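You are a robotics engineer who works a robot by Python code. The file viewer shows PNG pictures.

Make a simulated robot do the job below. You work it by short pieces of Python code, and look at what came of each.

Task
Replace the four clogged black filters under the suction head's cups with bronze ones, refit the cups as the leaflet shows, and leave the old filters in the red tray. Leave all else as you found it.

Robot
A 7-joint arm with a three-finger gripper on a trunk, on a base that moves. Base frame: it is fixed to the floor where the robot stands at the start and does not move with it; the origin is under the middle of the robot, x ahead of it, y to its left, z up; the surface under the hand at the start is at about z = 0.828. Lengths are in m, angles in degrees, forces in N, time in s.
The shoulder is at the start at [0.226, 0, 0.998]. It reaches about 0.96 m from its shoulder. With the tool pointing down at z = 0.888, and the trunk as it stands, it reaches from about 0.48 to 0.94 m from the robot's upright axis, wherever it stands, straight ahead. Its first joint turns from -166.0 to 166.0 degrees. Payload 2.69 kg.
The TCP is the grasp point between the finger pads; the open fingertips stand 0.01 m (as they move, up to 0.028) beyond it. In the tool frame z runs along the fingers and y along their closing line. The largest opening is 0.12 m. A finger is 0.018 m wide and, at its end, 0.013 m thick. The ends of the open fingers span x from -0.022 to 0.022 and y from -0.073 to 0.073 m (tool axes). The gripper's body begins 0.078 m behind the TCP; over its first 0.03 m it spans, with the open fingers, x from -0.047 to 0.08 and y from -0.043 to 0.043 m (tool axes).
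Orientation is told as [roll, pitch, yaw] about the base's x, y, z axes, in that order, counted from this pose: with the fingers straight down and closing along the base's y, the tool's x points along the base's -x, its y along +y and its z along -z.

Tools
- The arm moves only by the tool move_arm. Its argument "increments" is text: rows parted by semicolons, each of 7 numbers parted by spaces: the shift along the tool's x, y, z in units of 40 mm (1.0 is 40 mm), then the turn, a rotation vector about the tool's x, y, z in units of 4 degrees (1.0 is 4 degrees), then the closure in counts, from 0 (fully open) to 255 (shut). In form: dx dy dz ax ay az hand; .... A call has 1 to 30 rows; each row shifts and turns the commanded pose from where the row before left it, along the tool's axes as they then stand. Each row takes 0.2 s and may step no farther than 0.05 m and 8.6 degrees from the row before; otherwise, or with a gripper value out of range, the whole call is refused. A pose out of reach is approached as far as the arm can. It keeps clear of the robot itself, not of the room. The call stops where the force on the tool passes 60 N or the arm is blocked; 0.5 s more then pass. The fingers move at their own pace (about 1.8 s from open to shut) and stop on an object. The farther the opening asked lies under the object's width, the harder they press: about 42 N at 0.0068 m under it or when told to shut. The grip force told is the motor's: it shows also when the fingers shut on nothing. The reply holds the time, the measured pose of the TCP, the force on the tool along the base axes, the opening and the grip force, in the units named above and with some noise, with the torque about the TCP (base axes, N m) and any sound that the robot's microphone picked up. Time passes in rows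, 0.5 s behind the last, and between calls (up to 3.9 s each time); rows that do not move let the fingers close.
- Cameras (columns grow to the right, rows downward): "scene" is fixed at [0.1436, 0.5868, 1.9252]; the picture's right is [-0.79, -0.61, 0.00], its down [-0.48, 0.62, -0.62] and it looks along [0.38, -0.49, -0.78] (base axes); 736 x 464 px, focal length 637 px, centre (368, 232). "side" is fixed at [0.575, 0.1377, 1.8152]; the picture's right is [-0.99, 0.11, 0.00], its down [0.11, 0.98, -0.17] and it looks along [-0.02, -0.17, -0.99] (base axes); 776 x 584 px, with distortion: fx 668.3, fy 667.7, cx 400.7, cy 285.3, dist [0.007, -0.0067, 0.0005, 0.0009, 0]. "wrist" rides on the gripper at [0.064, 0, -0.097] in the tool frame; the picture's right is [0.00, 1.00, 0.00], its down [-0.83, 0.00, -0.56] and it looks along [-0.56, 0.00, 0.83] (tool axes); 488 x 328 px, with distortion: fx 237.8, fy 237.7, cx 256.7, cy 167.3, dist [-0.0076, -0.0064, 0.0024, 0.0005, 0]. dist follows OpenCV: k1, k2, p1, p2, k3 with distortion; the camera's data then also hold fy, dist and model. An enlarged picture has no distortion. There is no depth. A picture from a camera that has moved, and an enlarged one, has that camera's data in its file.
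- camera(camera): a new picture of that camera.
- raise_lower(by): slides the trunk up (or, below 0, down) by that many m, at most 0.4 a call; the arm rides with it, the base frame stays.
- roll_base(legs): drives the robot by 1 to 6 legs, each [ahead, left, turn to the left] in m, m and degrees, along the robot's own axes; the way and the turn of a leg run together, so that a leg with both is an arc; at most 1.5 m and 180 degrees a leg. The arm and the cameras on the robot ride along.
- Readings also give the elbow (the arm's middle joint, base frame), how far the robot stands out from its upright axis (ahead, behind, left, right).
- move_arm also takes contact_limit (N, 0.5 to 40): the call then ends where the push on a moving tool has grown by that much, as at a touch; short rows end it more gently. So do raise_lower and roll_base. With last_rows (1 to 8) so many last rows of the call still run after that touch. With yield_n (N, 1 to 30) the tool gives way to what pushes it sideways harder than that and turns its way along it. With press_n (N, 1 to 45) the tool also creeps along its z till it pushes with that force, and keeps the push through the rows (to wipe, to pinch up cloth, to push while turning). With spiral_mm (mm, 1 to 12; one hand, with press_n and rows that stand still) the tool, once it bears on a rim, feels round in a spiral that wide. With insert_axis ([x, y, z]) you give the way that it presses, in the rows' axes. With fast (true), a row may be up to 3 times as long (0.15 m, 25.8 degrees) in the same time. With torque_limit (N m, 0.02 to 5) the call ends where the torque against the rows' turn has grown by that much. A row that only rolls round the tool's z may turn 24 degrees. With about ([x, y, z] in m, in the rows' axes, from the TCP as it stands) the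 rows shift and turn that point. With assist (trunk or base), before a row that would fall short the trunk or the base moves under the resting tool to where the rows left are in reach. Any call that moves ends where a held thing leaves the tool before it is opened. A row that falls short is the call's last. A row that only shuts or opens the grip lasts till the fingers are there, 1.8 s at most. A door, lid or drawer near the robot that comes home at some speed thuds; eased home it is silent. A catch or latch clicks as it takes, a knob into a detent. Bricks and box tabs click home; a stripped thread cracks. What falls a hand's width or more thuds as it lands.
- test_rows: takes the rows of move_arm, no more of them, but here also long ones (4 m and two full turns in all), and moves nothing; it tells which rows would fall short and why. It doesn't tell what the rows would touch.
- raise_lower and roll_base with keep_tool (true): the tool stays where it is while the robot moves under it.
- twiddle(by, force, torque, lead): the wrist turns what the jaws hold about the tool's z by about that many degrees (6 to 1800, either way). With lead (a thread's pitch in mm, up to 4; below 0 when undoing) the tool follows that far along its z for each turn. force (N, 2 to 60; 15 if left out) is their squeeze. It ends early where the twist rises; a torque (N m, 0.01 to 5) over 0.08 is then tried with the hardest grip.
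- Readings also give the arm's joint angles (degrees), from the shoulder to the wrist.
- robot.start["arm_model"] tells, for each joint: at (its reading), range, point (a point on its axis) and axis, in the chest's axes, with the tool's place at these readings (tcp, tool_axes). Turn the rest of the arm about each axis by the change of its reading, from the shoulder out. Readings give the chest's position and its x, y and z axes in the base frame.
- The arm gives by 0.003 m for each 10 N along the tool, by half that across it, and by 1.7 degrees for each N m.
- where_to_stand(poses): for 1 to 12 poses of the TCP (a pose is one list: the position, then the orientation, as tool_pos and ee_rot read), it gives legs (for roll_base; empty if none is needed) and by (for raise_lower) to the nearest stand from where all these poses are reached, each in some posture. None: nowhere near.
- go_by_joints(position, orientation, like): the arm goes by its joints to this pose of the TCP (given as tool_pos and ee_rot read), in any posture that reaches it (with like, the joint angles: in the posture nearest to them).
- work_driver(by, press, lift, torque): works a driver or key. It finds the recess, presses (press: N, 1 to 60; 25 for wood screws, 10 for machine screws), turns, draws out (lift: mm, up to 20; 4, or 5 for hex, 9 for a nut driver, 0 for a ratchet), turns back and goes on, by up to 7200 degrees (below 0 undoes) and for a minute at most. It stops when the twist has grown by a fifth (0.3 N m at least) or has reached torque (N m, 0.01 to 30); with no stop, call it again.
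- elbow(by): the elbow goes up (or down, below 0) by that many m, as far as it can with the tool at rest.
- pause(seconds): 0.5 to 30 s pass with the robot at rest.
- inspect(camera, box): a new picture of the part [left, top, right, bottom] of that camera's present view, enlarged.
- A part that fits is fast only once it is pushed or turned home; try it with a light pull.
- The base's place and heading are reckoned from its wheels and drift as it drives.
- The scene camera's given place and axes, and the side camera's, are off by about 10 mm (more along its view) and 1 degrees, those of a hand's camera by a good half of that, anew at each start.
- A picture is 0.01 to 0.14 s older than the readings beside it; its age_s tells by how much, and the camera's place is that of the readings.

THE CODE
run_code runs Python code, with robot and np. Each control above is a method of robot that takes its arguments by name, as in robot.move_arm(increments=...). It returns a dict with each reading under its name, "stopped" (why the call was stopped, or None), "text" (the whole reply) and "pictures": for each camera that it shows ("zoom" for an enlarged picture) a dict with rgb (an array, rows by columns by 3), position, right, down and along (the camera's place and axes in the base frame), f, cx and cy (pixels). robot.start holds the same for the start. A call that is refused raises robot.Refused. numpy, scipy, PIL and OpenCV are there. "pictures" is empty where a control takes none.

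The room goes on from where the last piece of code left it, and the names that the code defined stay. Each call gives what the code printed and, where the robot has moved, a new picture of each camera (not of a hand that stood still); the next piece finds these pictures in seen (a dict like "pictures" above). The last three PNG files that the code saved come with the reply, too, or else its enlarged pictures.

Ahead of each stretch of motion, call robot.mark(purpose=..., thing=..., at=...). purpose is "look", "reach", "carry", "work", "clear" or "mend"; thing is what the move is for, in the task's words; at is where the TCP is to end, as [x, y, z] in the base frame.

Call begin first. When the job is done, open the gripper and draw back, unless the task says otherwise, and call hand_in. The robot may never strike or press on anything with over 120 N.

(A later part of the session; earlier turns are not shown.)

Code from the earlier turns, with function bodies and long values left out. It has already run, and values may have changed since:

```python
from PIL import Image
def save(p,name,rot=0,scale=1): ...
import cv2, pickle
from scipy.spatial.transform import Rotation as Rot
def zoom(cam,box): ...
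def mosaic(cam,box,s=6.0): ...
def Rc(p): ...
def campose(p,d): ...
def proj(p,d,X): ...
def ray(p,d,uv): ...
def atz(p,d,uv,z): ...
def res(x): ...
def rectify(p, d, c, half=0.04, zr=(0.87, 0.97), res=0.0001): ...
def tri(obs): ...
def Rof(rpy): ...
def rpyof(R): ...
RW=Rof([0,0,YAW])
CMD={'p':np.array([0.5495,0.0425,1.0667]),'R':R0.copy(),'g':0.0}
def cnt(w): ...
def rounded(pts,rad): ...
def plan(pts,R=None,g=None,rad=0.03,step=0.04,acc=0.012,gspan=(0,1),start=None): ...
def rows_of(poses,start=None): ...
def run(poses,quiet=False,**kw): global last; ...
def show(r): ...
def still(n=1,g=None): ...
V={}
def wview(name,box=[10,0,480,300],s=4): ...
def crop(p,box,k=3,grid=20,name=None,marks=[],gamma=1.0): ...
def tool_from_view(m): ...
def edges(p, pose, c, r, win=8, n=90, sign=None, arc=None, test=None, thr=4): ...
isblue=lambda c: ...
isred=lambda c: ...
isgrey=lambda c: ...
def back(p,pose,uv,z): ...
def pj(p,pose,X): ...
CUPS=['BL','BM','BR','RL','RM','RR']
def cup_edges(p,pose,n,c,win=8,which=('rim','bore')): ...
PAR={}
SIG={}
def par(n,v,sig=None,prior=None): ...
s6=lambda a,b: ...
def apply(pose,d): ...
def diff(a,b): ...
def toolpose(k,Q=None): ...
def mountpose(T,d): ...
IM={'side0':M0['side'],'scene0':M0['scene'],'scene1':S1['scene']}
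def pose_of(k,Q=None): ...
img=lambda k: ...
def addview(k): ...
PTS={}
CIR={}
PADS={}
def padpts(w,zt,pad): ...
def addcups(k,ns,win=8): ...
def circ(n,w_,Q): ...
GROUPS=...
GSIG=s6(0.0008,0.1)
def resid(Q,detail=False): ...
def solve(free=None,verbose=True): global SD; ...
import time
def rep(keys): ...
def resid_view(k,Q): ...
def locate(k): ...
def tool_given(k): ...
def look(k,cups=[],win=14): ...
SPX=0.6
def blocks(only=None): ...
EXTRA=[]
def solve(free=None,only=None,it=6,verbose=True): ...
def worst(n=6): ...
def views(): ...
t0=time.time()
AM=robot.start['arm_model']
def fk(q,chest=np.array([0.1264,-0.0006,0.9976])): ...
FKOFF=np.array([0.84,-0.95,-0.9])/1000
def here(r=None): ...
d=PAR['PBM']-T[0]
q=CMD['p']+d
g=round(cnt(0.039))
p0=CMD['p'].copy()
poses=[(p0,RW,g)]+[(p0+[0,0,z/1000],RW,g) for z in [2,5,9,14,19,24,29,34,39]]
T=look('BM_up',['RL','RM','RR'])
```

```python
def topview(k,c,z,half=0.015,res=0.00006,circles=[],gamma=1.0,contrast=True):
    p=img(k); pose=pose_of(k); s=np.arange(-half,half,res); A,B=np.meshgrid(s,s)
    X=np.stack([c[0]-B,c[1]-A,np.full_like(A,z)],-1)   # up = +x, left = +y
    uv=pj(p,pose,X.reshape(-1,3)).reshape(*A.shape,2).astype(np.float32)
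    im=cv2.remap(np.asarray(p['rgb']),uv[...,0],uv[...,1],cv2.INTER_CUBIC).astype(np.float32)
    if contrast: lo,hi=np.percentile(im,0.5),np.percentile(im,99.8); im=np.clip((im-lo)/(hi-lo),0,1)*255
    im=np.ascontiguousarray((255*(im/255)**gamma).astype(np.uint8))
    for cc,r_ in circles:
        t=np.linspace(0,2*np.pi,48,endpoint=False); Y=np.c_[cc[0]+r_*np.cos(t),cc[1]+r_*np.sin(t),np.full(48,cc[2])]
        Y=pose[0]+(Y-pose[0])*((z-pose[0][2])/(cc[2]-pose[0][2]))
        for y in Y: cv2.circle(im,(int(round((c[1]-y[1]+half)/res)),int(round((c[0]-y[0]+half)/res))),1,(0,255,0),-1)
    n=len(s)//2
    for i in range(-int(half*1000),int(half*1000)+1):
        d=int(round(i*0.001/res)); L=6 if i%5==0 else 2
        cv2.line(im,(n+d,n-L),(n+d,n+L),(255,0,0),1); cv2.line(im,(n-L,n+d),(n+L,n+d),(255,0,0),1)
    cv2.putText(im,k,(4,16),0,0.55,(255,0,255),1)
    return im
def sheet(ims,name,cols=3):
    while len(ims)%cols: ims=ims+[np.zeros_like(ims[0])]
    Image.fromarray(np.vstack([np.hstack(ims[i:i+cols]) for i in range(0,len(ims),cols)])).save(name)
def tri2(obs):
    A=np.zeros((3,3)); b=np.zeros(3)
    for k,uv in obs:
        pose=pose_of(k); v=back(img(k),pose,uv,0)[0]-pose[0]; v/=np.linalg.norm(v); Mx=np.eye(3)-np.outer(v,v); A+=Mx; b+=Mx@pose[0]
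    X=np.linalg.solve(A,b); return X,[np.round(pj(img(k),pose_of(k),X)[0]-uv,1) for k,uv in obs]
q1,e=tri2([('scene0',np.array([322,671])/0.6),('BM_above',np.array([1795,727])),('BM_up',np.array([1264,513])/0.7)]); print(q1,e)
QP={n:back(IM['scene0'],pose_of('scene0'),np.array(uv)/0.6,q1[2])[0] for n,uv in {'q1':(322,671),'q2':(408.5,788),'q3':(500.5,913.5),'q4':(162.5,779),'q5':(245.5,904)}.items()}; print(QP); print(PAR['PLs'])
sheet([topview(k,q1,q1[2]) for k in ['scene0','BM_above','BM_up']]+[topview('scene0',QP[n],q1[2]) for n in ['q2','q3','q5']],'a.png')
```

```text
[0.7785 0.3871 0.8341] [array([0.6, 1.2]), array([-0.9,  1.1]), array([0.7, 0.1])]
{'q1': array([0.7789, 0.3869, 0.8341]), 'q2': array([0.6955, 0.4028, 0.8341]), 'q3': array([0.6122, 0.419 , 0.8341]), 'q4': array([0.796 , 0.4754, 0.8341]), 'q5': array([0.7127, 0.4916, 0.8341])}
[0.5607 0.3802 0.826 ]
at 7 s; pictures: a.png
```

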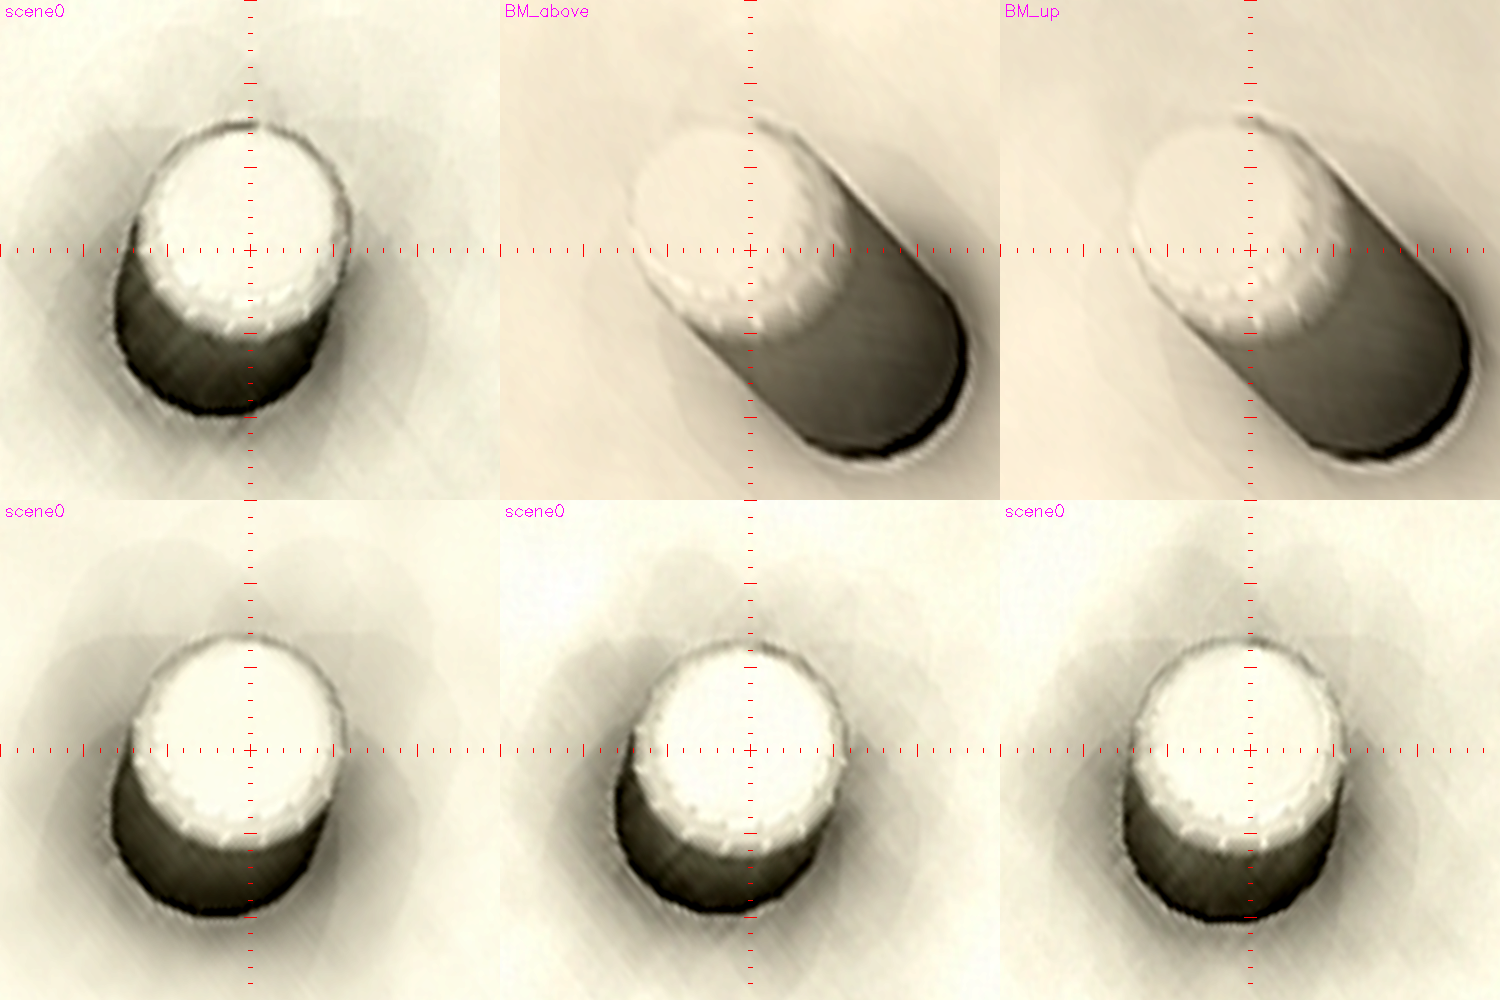

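```python
OFFD=np.array([-0.0012,0.0005,0.0011])   # true - commanded after coming down
q2=QP['q2']+[0,0.0005,0]
robot.mark(purpose='carry',thing='blue cup to a parking peg',at=[float(q2[0]),float(q2[1]),0.876])
tgt=np.array([q2[0],q2[1],0.900])-OFFD
p0=CMD['p'].copy()
r=run(plan([p0+[0,0,0.04],[0.675,0.35,1.03],[tgt[0],tgt[1],0.97],tgt],rad=[0.025,0.06,0.04]))
print(here()[0]*1000)
T=look('q2_above'); save(V['q2_above'],'a.png',0,0.7); IM['sc2']=mosaic('scene',[110,310,260,450]); save(IM['sc2'],'b.png',0,1.2)
```

```text
t 9.8 pos [0.6969, 0.4033, 0.8995] d(mm) [0.2 0.5 0.6] rot [-0.1, 0.0, -11.1] F [1.0, -0.1, -0.4] T [0.0, -0.02, -0.01] w 0.0476 gf 41.3 stop None
    joints allow a turn about the tool's z of: [270.0, -70.0]
[695.6705 404.4372 900.406 ]
q2_above true [696.74 403.82 899.36] [ -0.1   -0.02 -11.12] | true-cmd [0.07 0.99 0.46] read-true [ 0.16 -0.52  0.14] given-true [-0.15  0.54 -0.14] cost 0.5/12
at 10 s; pictures: scene, wrist, side, a.png, b.png
```

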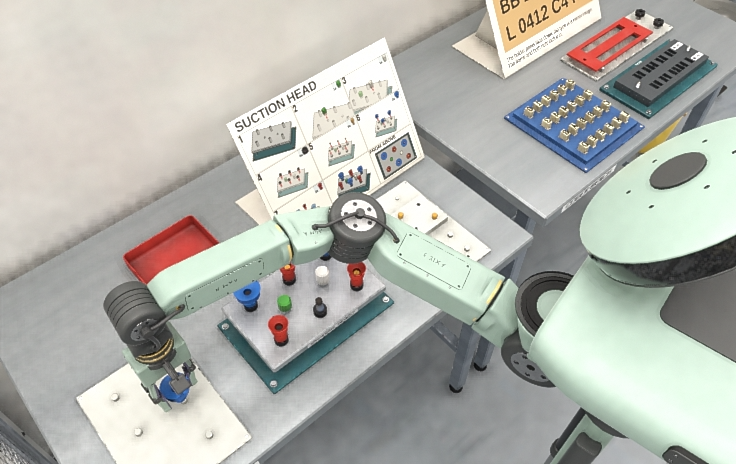

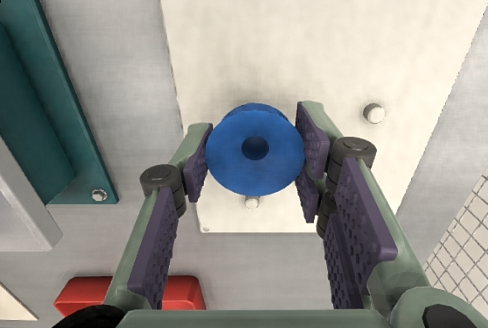

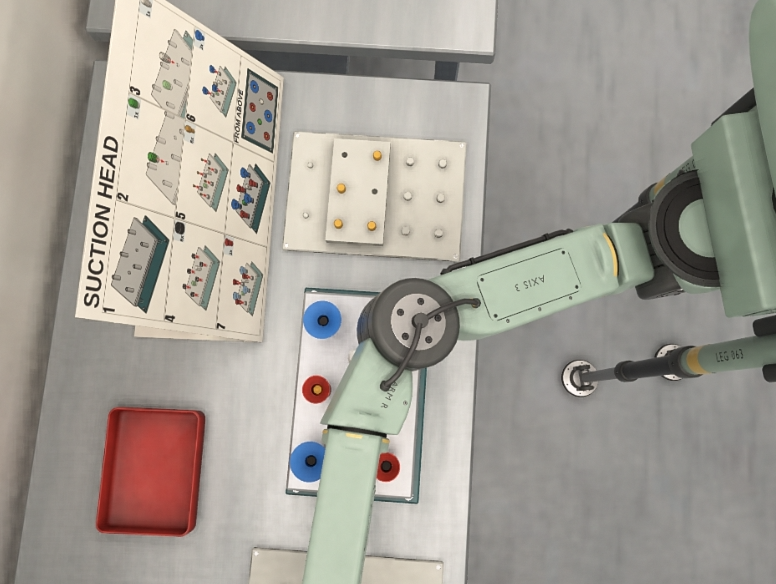

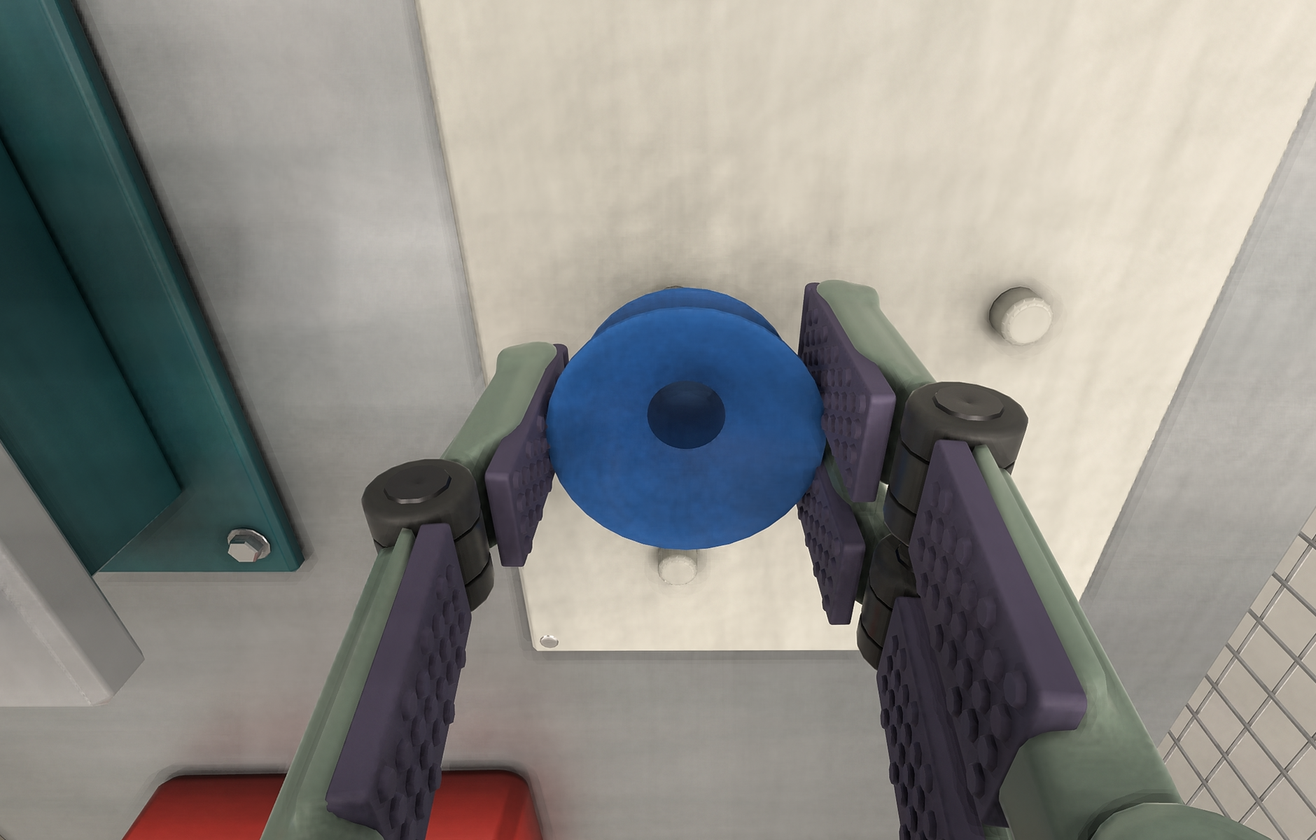

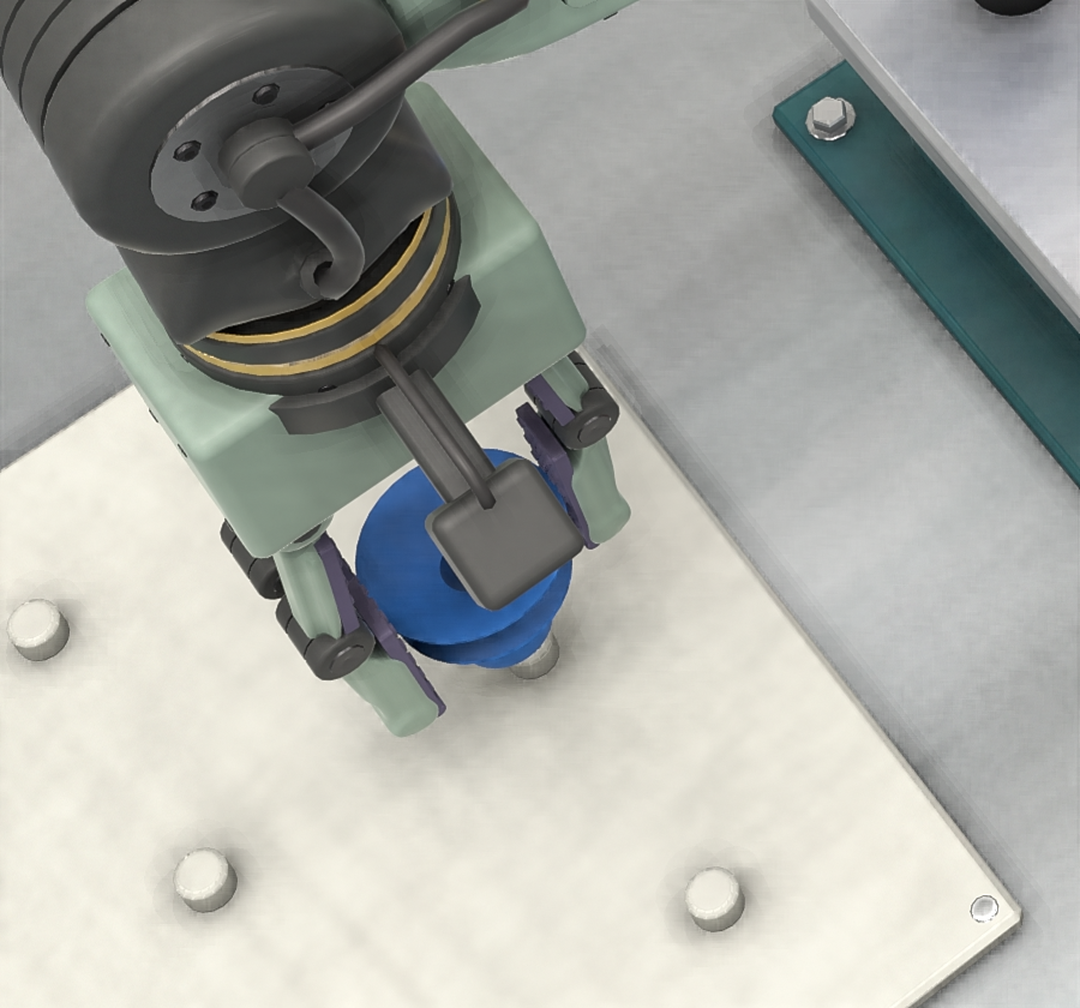

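```python
print(last['elbow'],last['joint angles'],last['chest position'])
par('peg',[0.0063],[0.0003]); par('fkoff',FKOFF,[0.002]*3,np.zeros(3))
for n in QP: par('P'+n,[QP[n][0]+0.0005,QP[n][1]+0.0005,0.8255])
def addpegs(k,ns,win=6):
    CIR.setdefault(k,{})
    for n in ns:
        e=edges(img(k),pose_of(k),PAR['P'+n],PAR['peg'][0],win=win,n=60,sign=1,arc=(100,180),test=lambda a,b:not isblue(a) and not isred(a) and not isblue(b) and not isred(b),thr=3)
        if len(e)>=10: CIR[k][(n,'peg')]=e
        print(k,n,len(e),end='; ')
def addfk(k):
    p,R=fk(V[k]['read']['joint angles'],np.array(V[k]['read']['chest position']))
    EXTRA.append((['T'+k,'fkoff'],lambda Q,k=k,p=p,R=R:np.r_[(p-Q['fkoff']-toolpose(k,Q)[0])/0.0005,Rot.from_matrix(R.T@toolpose(k,Q)[1]).as_rotvec()/np.radians(0.08)],(k,'fk')))
for k in V: addfk(k)
GROUPS.append(['q1','q2','q3','q4','q5'])
def grid(Q):
    a=Q['Pq1'];b=Q['Pq2'];c=Q['Pq3'];d=Q['Pq4'];e=Q['Pq5']
    return np.r_[a+c-2*b,(d-a)-(e-b)]/0.0001
EXTRA.append((['Pq1','Pq2','Pq3','Pq4','Pq5'],grid,('grid',)))
addpegs('scene0',list(QP)); addpegs('BM_above',['q1'],10); addpegs('BM_up',['q1'],10); addpegs('q2_above',['q5'],14)
PTS['scene0']['Lf']=np.array([363,568.5])/0.6; PTS['BM_up']={'Lf':np.array([1124,570])/0.7,'FLs':np.array([276,568.5])/0.7}; PTS['BM_grip']={'Lf':np.array([1170,624.5])/0.7,'FLs':np.array([239.5,623])/0.7}
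PTS['q2_above']={'Lf':np.array([549,641])/0.7,'bFL':np.array([246,547])/0.7}; PTS['scene0']['bFL']=np.array([559,524])/0.6
par('PLf',tri2([(k,PTS[k]['Lf']) for k in ['scene0','BM_up','q2_above']])[0]); par('PbFL',tri2([(k,PTS[k]['bFL']) for k in ['scene0','q2_above']])[0])
solve(); addpegs('scene0',list(QP),4); addpegs('BM_above',['q1'],4); addpegs('BM_up',['q1'],4); addpegs('q2_above',['q5'],4); solve(); worst(); views()
rep(['mount','gmount','fkoff','peg','ztBM_above']+['P'+n for n in CUPS+list(QP)])
T=toolpose('BM_grip'); HB=T[1].T@(PAR['PBM']-T[0]); HBbot=T[1].T@(PAR['PBM']-[0,0,0.046]-T[0]); print('held',HB*1000,HBbot*1000)
T=toolpose('q2_above'); print('cup bottom - peg',(T[0]+T[1]@HBbot-PAR['Pq2'])*1000)
sheet([topview('q2_above',PAR['P'+n],PAR['P'+n][2],circles=[(PAR['P'+n],0.0063),(PAR['P'+n]+[0,0,0.0078],0.0063)]) for n in ['q1','q2','q5']],'a.png')
```

```text
[0.5688, 0.0663, 1.0982] [-5.5, 106.0, -91.2, 68.5, -74.7, 94.7, -94.3] [0.1264, -0.0006, 0.9975]
scene0 q1 27; scene0 q2 27; scene0 q3 27; scene0 q4 27; scene0 q5 27; BM_above q1 27; BM_up q1 27; q2_above q5 27; cost 336.0 n 3221 step 7.273
scene0 q1 27; scene0 q2 27; scene0 q3 27; scene0 q4 27; scene0 q5 27; BM_above q1 27; BM_up q1 27; q2_above q5 12; cost 237.9 n 3206 step 0.007
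[(1.61, ('scene0', 'N1')), (1.57, ('BM_above', 'F1')), (1.54, ('scene0', 'N3')), (1.43, ('scene0', 'NLs')), (1.37, ('q2_above', 'q5', 'peg')), (1.28, ('scene0', 'Lf'))]
start      [ 549.    42.7 1067.2] [-0.    0.02  0.04] t-cmd [0. 0. 0.] read-t [ 0.21  0.46 -0.08] giv-t [-0.21 -0.39  0.41] [ 0.03 -0.04  0.06]
BM_above   [595.  136.4 996.3] [ -0.35  -0.02 -10.96] t-cmd [0.04 1.39 1.32] read-t [-0.54 -1.19 -0.32] giv-t [ 0.91  0.59 -0.21] [ 0.04 -0.02 -0.09]
BM_at      [594.6 135.9 951.6] [ -0.26  -0.1  -10.95] t-cmd [-1.39  0.76  0.87] read-t [-0.36 -1.08  1.14] giv-t [ 0.16 -0.71  0.13] [ 0.03 -0.02 -0.02]
BM_grip    [596.  136.  951.8] [ -0.28  -0.09 -11.11] t-cmd [-1.27  0.17  1.12] read-t [-0.36 -1.    0.29] giv-t [-0.09 -0.61 -0.05] [0.01 0.1  0.  ]
BM_up      [596.9 137.2 989.6] [ -0.22  -0.09 -11.08] t-cmd [-0.33  1.37 -0.07] read-t [ 0.2  -0.8  -1.22] giv-t [-0.55 -0.01 -0.53] [-0.11 -0.02 -0.01]
q2_above   [696.7 403.6 899. ] [ -0.04  -0.02 -11.19] t-cmd [0.04 0.74 0.15] read-t [ 0.19 -0.27  0.45] giv-t [0.07 0.67 0.14] [-0.    0.    0.06]
mount [-0.28  1.82 -0.28] [ 0.09  0.86 -0.32] sd [0.13 0.35 0.64]
gmount [-0.59  0.28  0.39] [-0.02  0.15 -0.24] sd [0.41 0.42 0.42]
fkoff [ 0.53 -0.82 -0.42] [] sd [0.37 0.36 0.37]
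peg [6.47] [] sd [0.04]
ztBM_above [24.28] [] sd [0.66]
PBL [707.36 207.42 948.  ] [] sd [0.43 0.33 0.78]
PBM [595.94 136.58 948.  ] [] sd [0.39 0.31 0.77]
PBR [673.8   29.94 947.94] [] sd [0.44 0.34 0.77]
PRL [612.73 225.33 948.02] [] sd [0.4  0.32 0.77]
PRM [690.57 118.68 947.92] [] sd [0.42 0.32 0.77]
PRR [579.15  47.86 947.96] [] sd [0.41 0.33 0.77]
Pq1 [779.08 387.82 826.38] [] sd [0.53 0.44 0.84]
Pq2 [695.31 403.72 826.47] [] sd [0.49 0.42 0.85]
Pq3 [611.55 419.61 826.56] [] sd [0.48 0.42 0.88]
Pq4 [795.77 476.57 826.55] [] sd [0.59 0.5  0.86]
Pq5 [712.   492.46 826.66] [] sd [0.55 0.48 0.88]
held [0.1429 0.5787 3.8001] [ 0.2178  0.8002 49.7995]
cup bottom - peg [ 1.3515  0.6425 22.776 ]
at 10 s; pictures: a.png
```

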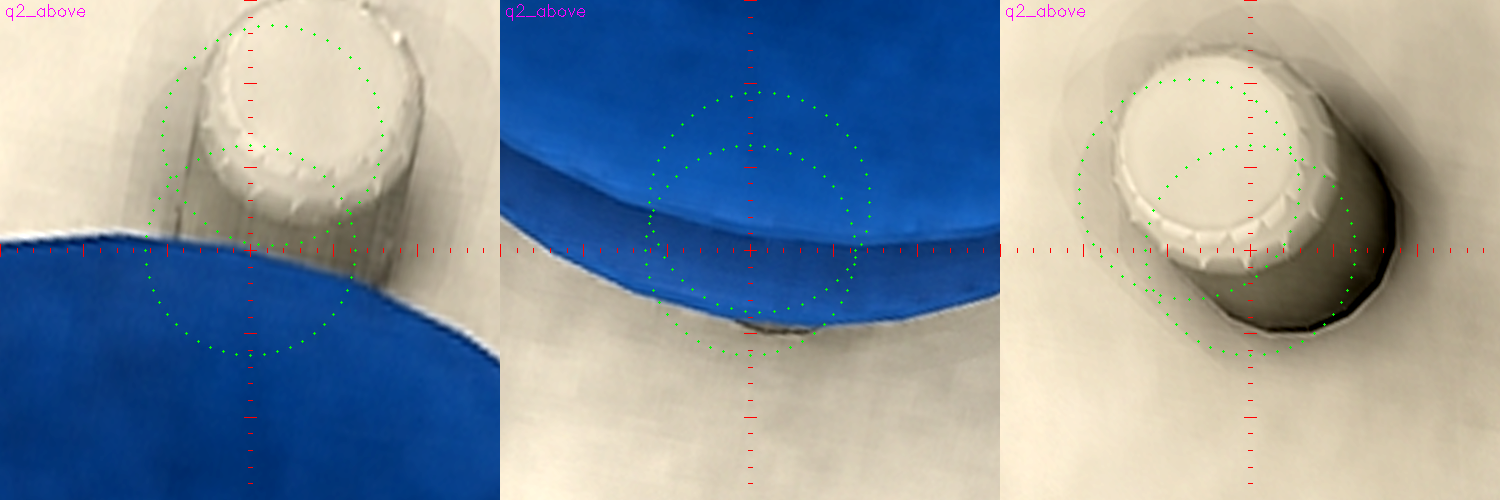

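```python
k='q2_above'
c=PAR['Pq5']+[0.0015,-0.0023,0]
CIR[k][('q5','peg')]=edges(img(k),pose_of(k),c,0.0065,win=4,n=60,sign=1,arc=(100,180)); print(len(CIR[k][('q5','peg')]))
solve(it=10); solve(it=10); worst(); views()
rep(['mount','gmount','fkoff','peg','ztBM_above','scene']+['P'+n for n in CUPS+list(QP)])
T=toolpose('BM_grip'); HB=T[1].T@(PAR['PBM']-T[0]); HBbot=T[1].T@(PAR['PBM']-[0,0,0.046]-T[0]); print('held',HB*1000,HBbot*1000)
T=toolpose('q2_above'); print('cup bottom - peg',(T[0]+T[1]@HBbot-PAR['Pq2'])*1000)
cb=T[0]+T[1]@HBbot; cr=T[0]+T[1]@HB
sheet([topview('q2_above',PAR['P'+n],PAR['P'+n][2],circles=[(PAR['P'+n],0.0065),(PAR['P'+n]+[0,0,0.0078],0.0065)]) for n in ['q1','q2','q5']]+[topview('sc2',cb,cb[2],0.03,0.00012,circles=[(cb,0.012),(cr,0.025),(PAR['Pq2'],0.0065)])]+[topview(kk,PAR['PLf'],PAR['PLf'][2],circles=[(PAR['PLf'],0.003)]) for kk in ['q2_above','scene0']],'a.png')
```

```text
27
cost 317.6 n 3221 step 5.718
cost 302.5 n 3221 step 3.229
[(2.45, ('q2_above', 'q5', 'peg')), (1.6, ('scene0', 'N1')), (1.59, ('BM_above', 'F1')), (1.56, ('scene0', 'N3')), (1.38, ('scene0', 'NLs')), (1.22, ('side0', 'G'))]
start      [ 549.    42.9 1066.9] [0.01 0.03 0.04] t-cmd [0. 0. 0.] read-t [0.24 0.3  0.21] giv-t [-0.18 -0.53  0.71] [ 0.03 -0.05  0.05]
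BM_above   [595.1 136.1 996.1] [ -0.36  -0.02 -10.98] t-cmd [0.13 1.1  1.12] read-t [-0.63 -0.9  -0.12] giv-t [ 0.82  0.89 -0.  ] [ 0.06 -0.02 -0.08]
BM_at      [594.6 135.5 951.5] [ -0.26  -0.1  -10.97] t-cmd [-1.33  0.43  0.79] read-t [-0.43 -0.75  1.22] giv-t [ 0.1  -0.36  0.22] [ 0.04 -0.01 -0.02]
BM_grip    [596.  135.7 951.7] [ -0.28  -0.1  -11.12] t-cmd [-1.21 -0.17  1.03] read-t [-0.42 -0.66  0.38] giv-t [-0.15 -0.26  0.04] [0.01 0.1  0.  ]
BM_up      [597.  136.9 989.4] [ -0.24  -0.09 -11.09] t-cmd [-0.25  1.07 -0.26] read-t [ 0.11 -0.5  -1.03] giv-t [-0.63  0.3  -0.33] [-0.08 -0.02 -0.  ]
q2_above   [696.4 404.7 900. ] [  0.02  -0.01 -11.22] t-cmd [-0.23  1.91  1.05] read-t [ 0.46 -1.45 -0.45] giv-t [ 0.35 -0.5  -0.76] [-0.06 -0.    0.07]
mount [ 0.    1.83 -0.35] [ 0.12  0.73 -0.2 ] sd [0.13 0.35 0.64]
gmount [-0.61  0.28  0.4 ] [-0.02  0.16 -0.26] sd [0.41 0.42 0.42]
fkoff [ 0.53 -0.83 -0.43] [] sd [0.37 0.36 0.37]
peg [6.45] [] sd [0.04]
ztBM_above [24.33] [] sd [0.66]
scene [ 2.06 -2.83  9.9 ] [-0.    0.03 -0.54] sd [1.13 1.05 1.29]
PBL [707.1  206.61 948.13] [] sd [0.43 0.33 0.78]
PBM [595.77 136.31 948.23] [] sd [0.39 0.31 0.77]
PBR [673.09  29.71 948.19] [] sd [0.44 0.35 0.77]
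PRL [612.79 224.76 948.17] [] sd [0.4  0.32 0.77]
PRM [690.08 118.15 948.12] [] sd [0.42 0.32 0.77]
PRR [578.75  47.87 948.26] [] sd [0.41 0.33 0.77]
Pq1 [779.2  386.2  826.58] [] sd [0.54 0.45 0.84]
Pq2 [695.78 402.27 826.51] [] sd [0.51 0.43 0.85]
Pq3 [612.36 418.34 826.45] [] sd [0.49 0.43 0.88]
Pq4 [796.25 474.62 826.46] [] sd [0.61 0.51 0.86]
Pq5 [712.83 490.68 826.39] [] sd [0.57 0.49 0.88]
held [0.3818 0.6032 3.492 ] [ 0.4601  0.8272 49.4914]
cup bottom - peg [ 0.3827  3.395  23.9476]
at 10 s; pictures: a.png
```

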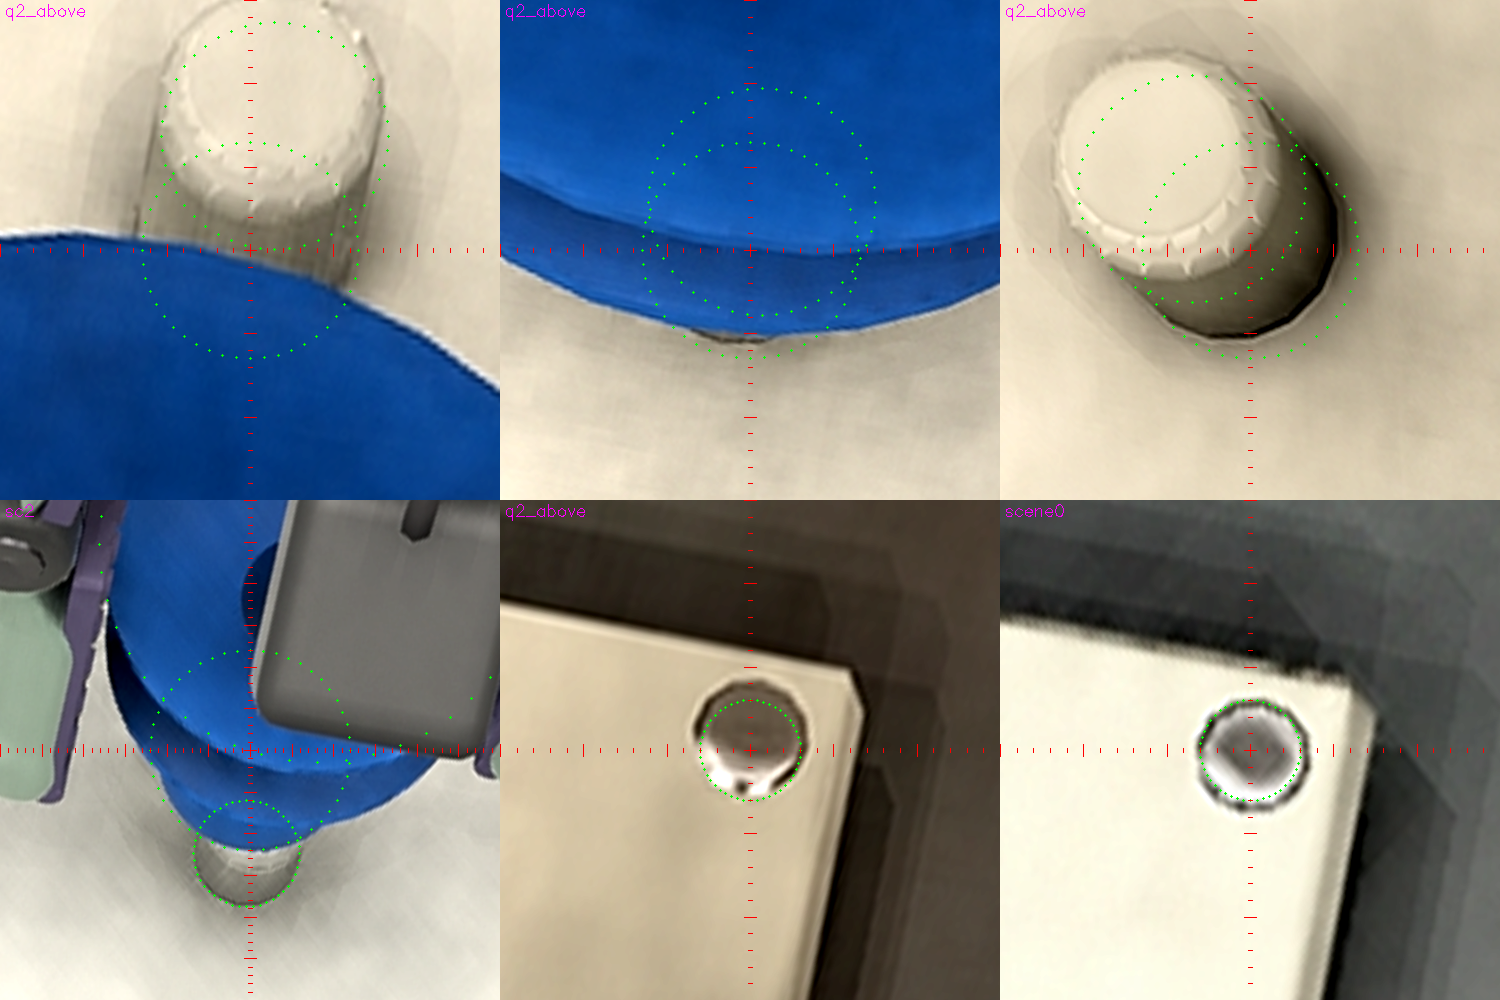

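```python
def blocks(only=None):
    B=[]
    if only is None:
        for n,(pr,sg) in SIG.items(): B.append(([n],lambda Q,n=n,pr=pr,sg=sg:(Q[n]-pr)/sg,('prior',n)))
        for grp in GROUPS:
            def f(Q,grp=grp):
                zz=np.array([Q['P'+g][2] for g in grp]); return (zz-zz.mean())/0.0002
            B.append((['P'+g for g in grp],f,('grp',grp[0])))
        B+=EXTRA
    else: B+=[b for b in EXTRA if b[2][0] in only]
    for k in (only or (set(PTS)|set(CIR)|set(PADS)|set(V))):
        p=img(k); dep=['T'+k,'mount'] if k in V else [p['cam']]
        if k in V:
            if only: B.append((['T'+k],lambda Q,k=k:Q['T'+k]/SIG['T'+k][1],('prior',k)))
            B.append((['T'+k,'gmount'],lambda Q,k=k,p=p,G=(np.array(p['position']),Rc(p)):diff(mountpose(toolpose(k,Q),Q['gmount']),G)/GSIG,(k,'given')))
        for n,uv in PTS.get(k,{}).items():
            B.append((dep+['P'+n],lambda Q,k=k,p=p,n=n,uv=np.array(uv):(pj(p,pose_of(k,Q),Q['P'+n])[0]-uv)/1.5,(k,n)))
        for (n,w_),e in CIR.get(k,{}).items():
            def f(Q,k=k,p=p,n=n,w_=w_,e=e):
                pose=pose_of(k,Q); c,r_=circ(n,w_,Q); X=back(p,pose,e,c[2]); dv=X-c; dn=np.linalg.norm(dv,axis=1)
                return np.linalg.norm(pj(p,pose,c+dv*(r_/dn)[:,None])-e,axis=1)*np.sign(dn-r_)/(SPX if w_ in('rim','bore') else 1.0)
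            B.append((dep+['P'+n,'cup'+n[0] if w_ in('rim','bore') else w_],f,(k,n,w_,'rob')))
        if k in PADS and not only:
            def f(Q,k=k,p=p):
                T=toolpose(k,Q); X=T[0]+padpts(p['read']['width'],Q['zt'+k][0],Q['pad'])@T[1].T; ok=[i for i,u in enumerate(PADS[k]) if u is not None]
                return (pj(p,pose_of(k,Q),X[ok])-np.array([PADS[k][i] for i in ok])).ravel()/2.0
            B.append((dep+['zt'+k,'pad'],f,(k,'pad')))
    return B
def solve(free=None,only=None,it=12,verbose=True):
    keys=list(PAR) if free is None else free; sz=np.cumsum([0]+[len(PAR[k]) for k in keys]); ix={k:sz[i] for i,k in enumerate(keys)}
    B=[b for b in blocks(only) if any(d in ix for d in b[0])]; N=sz[-1]
    for _ in range(it):
        H=np.eye(N)*1e-2; g=np.zeros(N); cost=0; cnt_=0
        for dep,f,nm in B:
            r0=f(PAR); cols=[]; J=[]
            for d in dep:
                if d not in ix: continue
                for j in range(len(PAR[d])):
                    old=PAR[d]; v=old.copy(); v[j]+=1e-6; PAR[d]=v; J.append((f(PAR)-r0)/1e-6); PAR[d]=old; cols.append(ix[d]+j)
            J=np.array(J).T
            if nm[-1]=='rob':
                sc_=max(0.7,1.5*np.median(np.abs(r0))); w=1/np.sqrt(1+(r0/sc_)**2); J=J*w[:,None]; r0=r0*w
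            H[np.ix_(cols,cols)]+=J.T@J; g[cols]+=J.T@r0; cost+=r0@r0/2; cnt_+=len(r0)
        dx=-np.linalg.solve(H,g)
        for k in keys: PAR[k]=PAR[k]+dx[ix[k]:ix[k]+len(PAR[k])]
        if np.abs(dx).max()<2e-5: break
    sd=np.sqrt(np.diag(np.linalg.inv(H))); SD.update({k:sd[ix[k]:ix[k]+len(PAR[k])] for k in keys})
    if verbose: print('cost %.1f n %d step %.3f'%(cost,cnt_,np.abs(dx).max()*1000))
solve(); worst(); views()
rep(['mount','gmount','fkoff','peg','ztBM_above','scene']+['P'+n for n in CUPS+list(QP)])
T=toolpose('BM_grip'); HB=T[1].T@(PAR['PBM']-T[0]); HBbot=T[1].T@(PAR['PBM']-[0,0,0.046]-T[0]); print('held',HB*1000,HBbot*1000)
T=toolpose('q2_above'); print('cup bottom - peg',(T[0]+T[1]@HBbot-PAR['Pq2'])*1000)
cb=T[0]+T[1]@HBbot; cr=T[0]+T[1]@HB
sheet([topview('q2_above',PAR['P'+n],PAR['P'+n][2],circles=[(PAR['P'+n],0.0065),(PAR['P'+n]+[0,0,0.0078],0.0065)]) for n in ['q1','q2','q5']]+[topview('sc2',cb,cb[2],0.03,0.00012,circles=[(cb,0.012),(cr,0.025),(PAR['Pq2'],0.0065)])]+[topview(kk,PAR['PLf'],PAR['PLf'][2],circles=[(PAR['PLf'],0.003)]) for kk in ['q2_above','scene0']],'a.png')
```

```text
cost 127.2 n 3221 step 0.008
[(4.5, ('side0', 'RR', 'rim', 'rob')), (3.1, ('side0', 'BM', 'bore', 'rob')), (1.56, ('BM_above', 'F1')), (1.54, ('scene0', 'N1')), (1.47, ('scene0', 'N3')), (1.47, ('scene0', 'NLs'))]
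start      [ 548.9   42.2 1067. ] [0.01 0.03 0.02] t-cmd [0. 0. 0.] read-t [0.35 1.05 0.08] giv-t [-0.02 -0.39  0.59] [ 0.02 -0.05  0.06]
BM_above   [595.2 135.5 996.2] [ -0.35  -0.01 -10.99] t-cmd [0.16 0.51 1.23] read-t [-0.66 -0.31 -0.23] giv-t [ 0.73  0.88 -0.1 ] [ 0.04 -0.02 -0.07]
BM_at      [594.7 135.  951.5] [ -0.26  -0.1  -10.98] t-cmd [-1.28 -0.14  0.84] read-t [-0.47 -0.18  1.17] giv-t [-0.02 -0.39  0.19] [ 0.03 -0.02 -0.01]
BM_grip    [596.1 135.1 951.8] [ -0.27  -0.09 -11.14] t-cmd [-1.16 -0.74  1.08] read-t [-0.48 -0.1   0.33] giv-t [-0.27 -0.29  0.01] [0.01 0.1  0.02]
BM_up      [597.  136.3 989.5] [ -0.23  -0.09 -11.11] t-cmd [-0.22  0.48 -0.15] read-t [ 0.08  0.09 -1.14] giv-t [-0.73  0.29 -0.42] [-0.09 -0.02  0.01]
q2_above   [696.1 403.8 899.6] [ -0.03  -0.02 -11.16] t-cmd [-0.59  0.97  0.7 ] read-t [ 0.82 -0.5  -0.1 ] giv-t [ 0.63 -0.15 -0.4 ] [-0.01  0.01  0.01]
mount [-0.06  1.37  0.06] [ 0.09  0.75 -0.19] sd [0.13 0.36 0.65]
gmount [-0.02  0.22  0.38] [-0.02  0.16 -0.26] sd [0.42 0.42 0.42]
fkoff [ 0.58 -0.18 -0.44] [] sd [0.37 0.37 0.37]
peg [6.48] [] sd [0.05]
ztBM_above [25.07] [] sd [0.68]
scene [ 3.05 -3.55  8.98] [-0.03  0.01 -0.5 ] sd [1.13 1.09 1.27]
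PBL [707.33 206.09 947.55] [] sd [0.43 0.34 0.79]
PBM [595.8  135.71 947.58] [] sd [0.39 0.32 0.78]
PBR [673.2   28.94 947.51] [] sd [0.44 0.35 0.78]
PRL [612.88 224.29 947.56] [] sd [0.4  0.33 0.78]
PRM [690.25 117.51 947.49] [] sd [0.42 0.33 0.78]
PRR [578.73  47.16 947.55] [] sd [0.41 0.34 0.78]
Pq1 [779.69 386.03 825.91] [] sd [0.54 0.44 0.85]
Pq2 [696.12 402.16 825.89] [] sd [0.5  0.42 0.86]
Pq3 [612.54 418.29 825.88] [] sd [0.49 0.43 0.89]
Pq4 [796.79 474.59 825.88] [] sd [0.59 0.5  0.88]
Pq5 [713.23 490.72 825.87] [] sd [0.56 0.48 0.89]
held [0.3983 0.5734 4.193 ] [ 0.4699  0.7937 50.1924]
cup bottom - peg [-0.3319  2.4822 23.5154]
at 10 s; pictures: a.png
```

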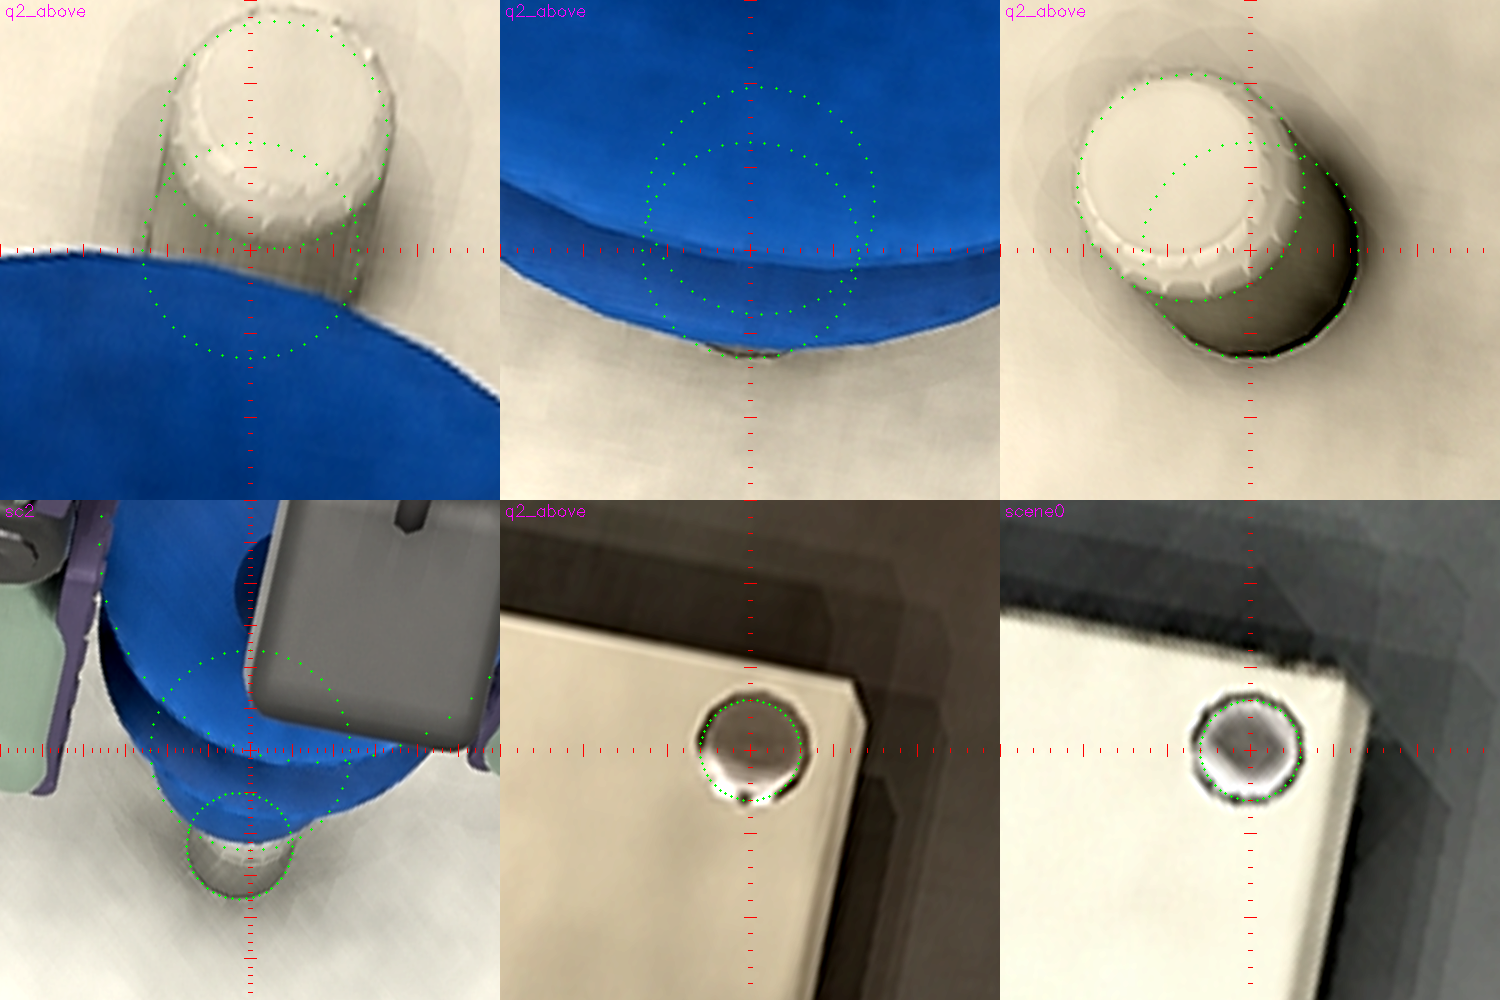

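```python
def line(p0,p1,step=0.005):
    n=max(1,int(np.ceil(np.linalg.norm(p1-p0)/step))); return [(p0+(p1-p0)*(i+1)/n,CMD['R'],CMD['g']) for i in range(n)]
p0=CMD['p'].copy(); p1=p0+[0.0005,-0.0028,-0.010]; p2=p1+[0,0,-0.0150]
robot.mark(purpose='carry',thing='blue cup to a parking peg',at=list(map(float,p2)))
r=run(line(p0,p1)+line(p1,p2,0.004),contact_limit=6)
print(here()[0]*1000)
def look(k,cups=[],pegs=[],win=14):
    m=wview(k); addview(k); addfk(k); solve(['T'+k],[k],verbose=False)
    if cups or pegs:
        for w_ in (win,4):
            CIR[k]={}; addcups(k,cups,w_); addpegs(k,pegs,w_); solve(['T'+k],[k],verbose=False)
    T=toolpose(k); print(k,'true',np.round(T[0]*1000,2),np.round(rpyof(T[1]),2),'t-cmd',np.round((T[0]-CMD['p'])*1000,2),'t-fk',np.round((T[0]-here()[0])*1000,2))
    return T
FKOFF=PAR['fkoff']
T=look('q2_down',pegs=['q5'],win=8); print('cup bottom - peg',(T[0]+T[1]@HBbot-PAR['Pq2'])*1000); save(zoom('scene',[130,350,230,440]),'b.png',0,1.5)
```

```text
t 11.5 pos [0.6978, 0.4003, 0.8761] d(mm) [0.6 0.3 2.2] rot [-0.1, -0.1, -11.1] F [0.1, 0.5, 1.8] T [-0.02, -0.01, -0.01] w 0.0476 gf 40.6 stop None
    joints allow a turn about the tool's z of: [270.0, -80.0]
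[696.268  401.1287 876.1228]
q2_down q5 27; q2_down q5 27; q2_down true [697.05 400.07 875.69] [ -0.04  -0.13 -11.14] t-cmd [-0.13  0.04  1.79] t-fk [ 0.52 -0.28  0.02]
cup bottom - peg [ 0.7224 -1.2769 -0.402 ]
at 12 s; pictures: scene, wrist, side, b.png
```

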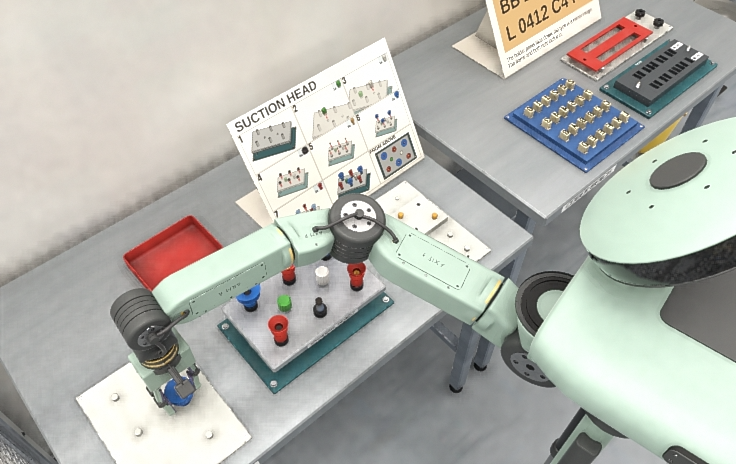

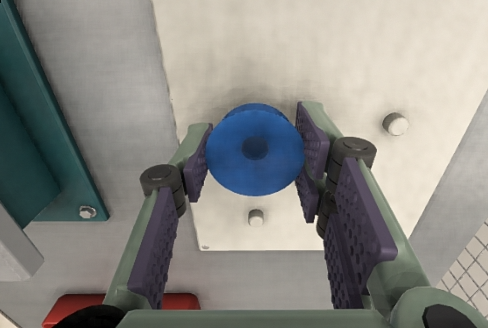

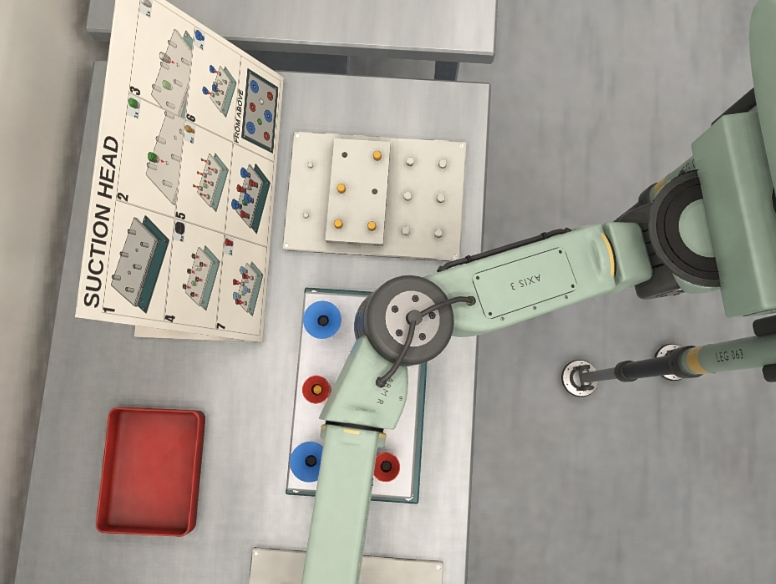

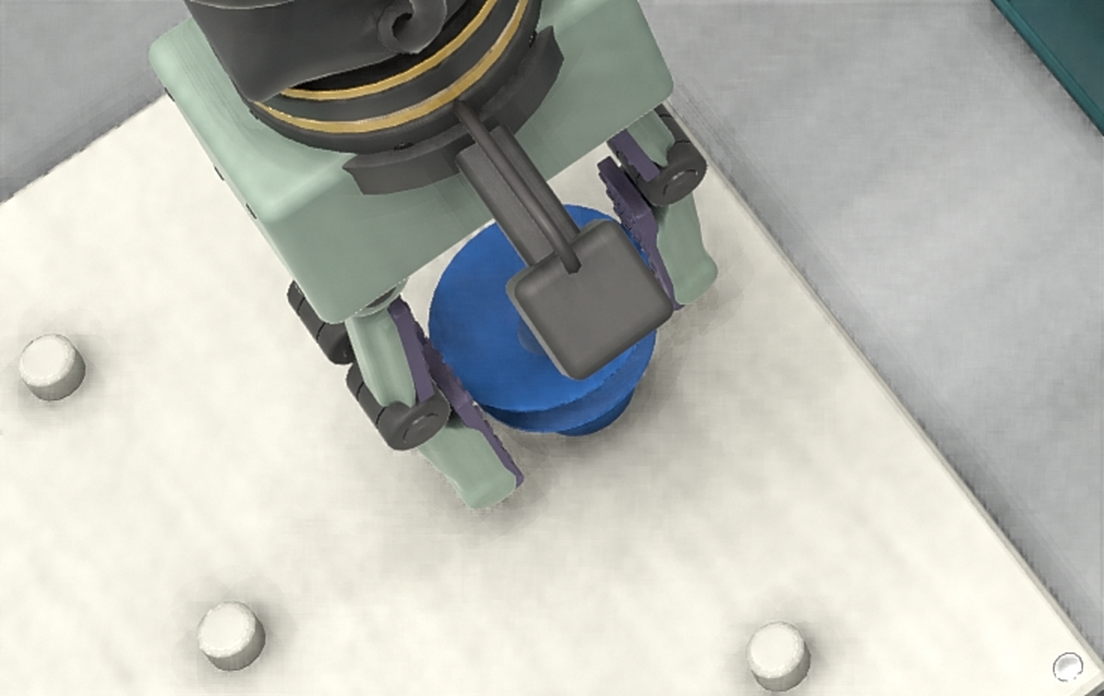

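```python
OFFD=np.array([-0.0009,-0.0002,0.0009])
def toolv(v): return RW@np.array(v)/1000
def setg(poses,g,i0):
    return [(p,R,(g if i>=i0 else gg)) for i,(p,R,gg) in enumerate(poses)]
def g_after(poses,g,cond):
    out=[]; on=False
    for p,R,gg in poses:
        out.append((p,R,g if on else gg)); on=on or cond(p)
    return out
GB_OPEN=round(cnt(0.066)); GR_OPEN=round(cnt(0.052))
robot.mark(purpose='clear',thing='parked blue cup',at=list(map(float,CMD['p'])))
r=run(still(1,GB_OPEN))
PARK={'BM':'q2'}
tgt=PAR['PRL']+[0,0,0.004]-toolv([0.2,0.5,0])-OFFD
robot.mark(purpose='reach',thing='near left red cup',at=list(map(float,tgt)))
p0=CMD['p'].copy()
poses=plan([p0+[0,0,0.09],[0.64,0.29,1.02],[tgt[0],tgt[1],1.02],tgt],rad=[0.05,0.04,0.03])
r=run(g_after(poses,GR_OPEN,lambda p:p[2]>0.93))
T=look('RL_at',cups=['RL','BL','RM']); print('cup in tool',T[1].T@(PAR['PRL']-T[0])*1000); save(V['RL_at'],'a.png',0,0.7)
```

```text
t 12.3 pos [0.6969, 0.3995, 0.8751] d(mm) [-0.3 -0.5  1.2] rot [0.0, -0.1, -11.1] F [-0.7, 1.2, -0.7] T [0.0, 0.03, 0.01] w 0.0651 gf 0.0 stop None
    mean force: [0.06, 0.21, 1.16] | joints allow a turn about the tool's z of: [270.0, -80.0]
t 14.9 pos [0.612, 0.2246, 0.9518] d(mm) [-1.9  0.6  1.1] rot [0.0, -0.1, -11.1] F [0.5, -0.2, 0.1] T [-0.03, 0.01, 0.0] w 0.0525 gf 0.1 stop None
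    joints allow a turn about the tool's z of: [260.0, -90.0]
RL_at true [612.27 224.55 951.47] [  0.    -0.1  -11.14] t-cmd [-1.61  0.59  0.81] t-fk [ 0.05 -0.2  -0.49]
cup in tool [-0.6436 -0.1347  3.9153]
at 15 s; pictures: scene, wrist, side, a.png
```

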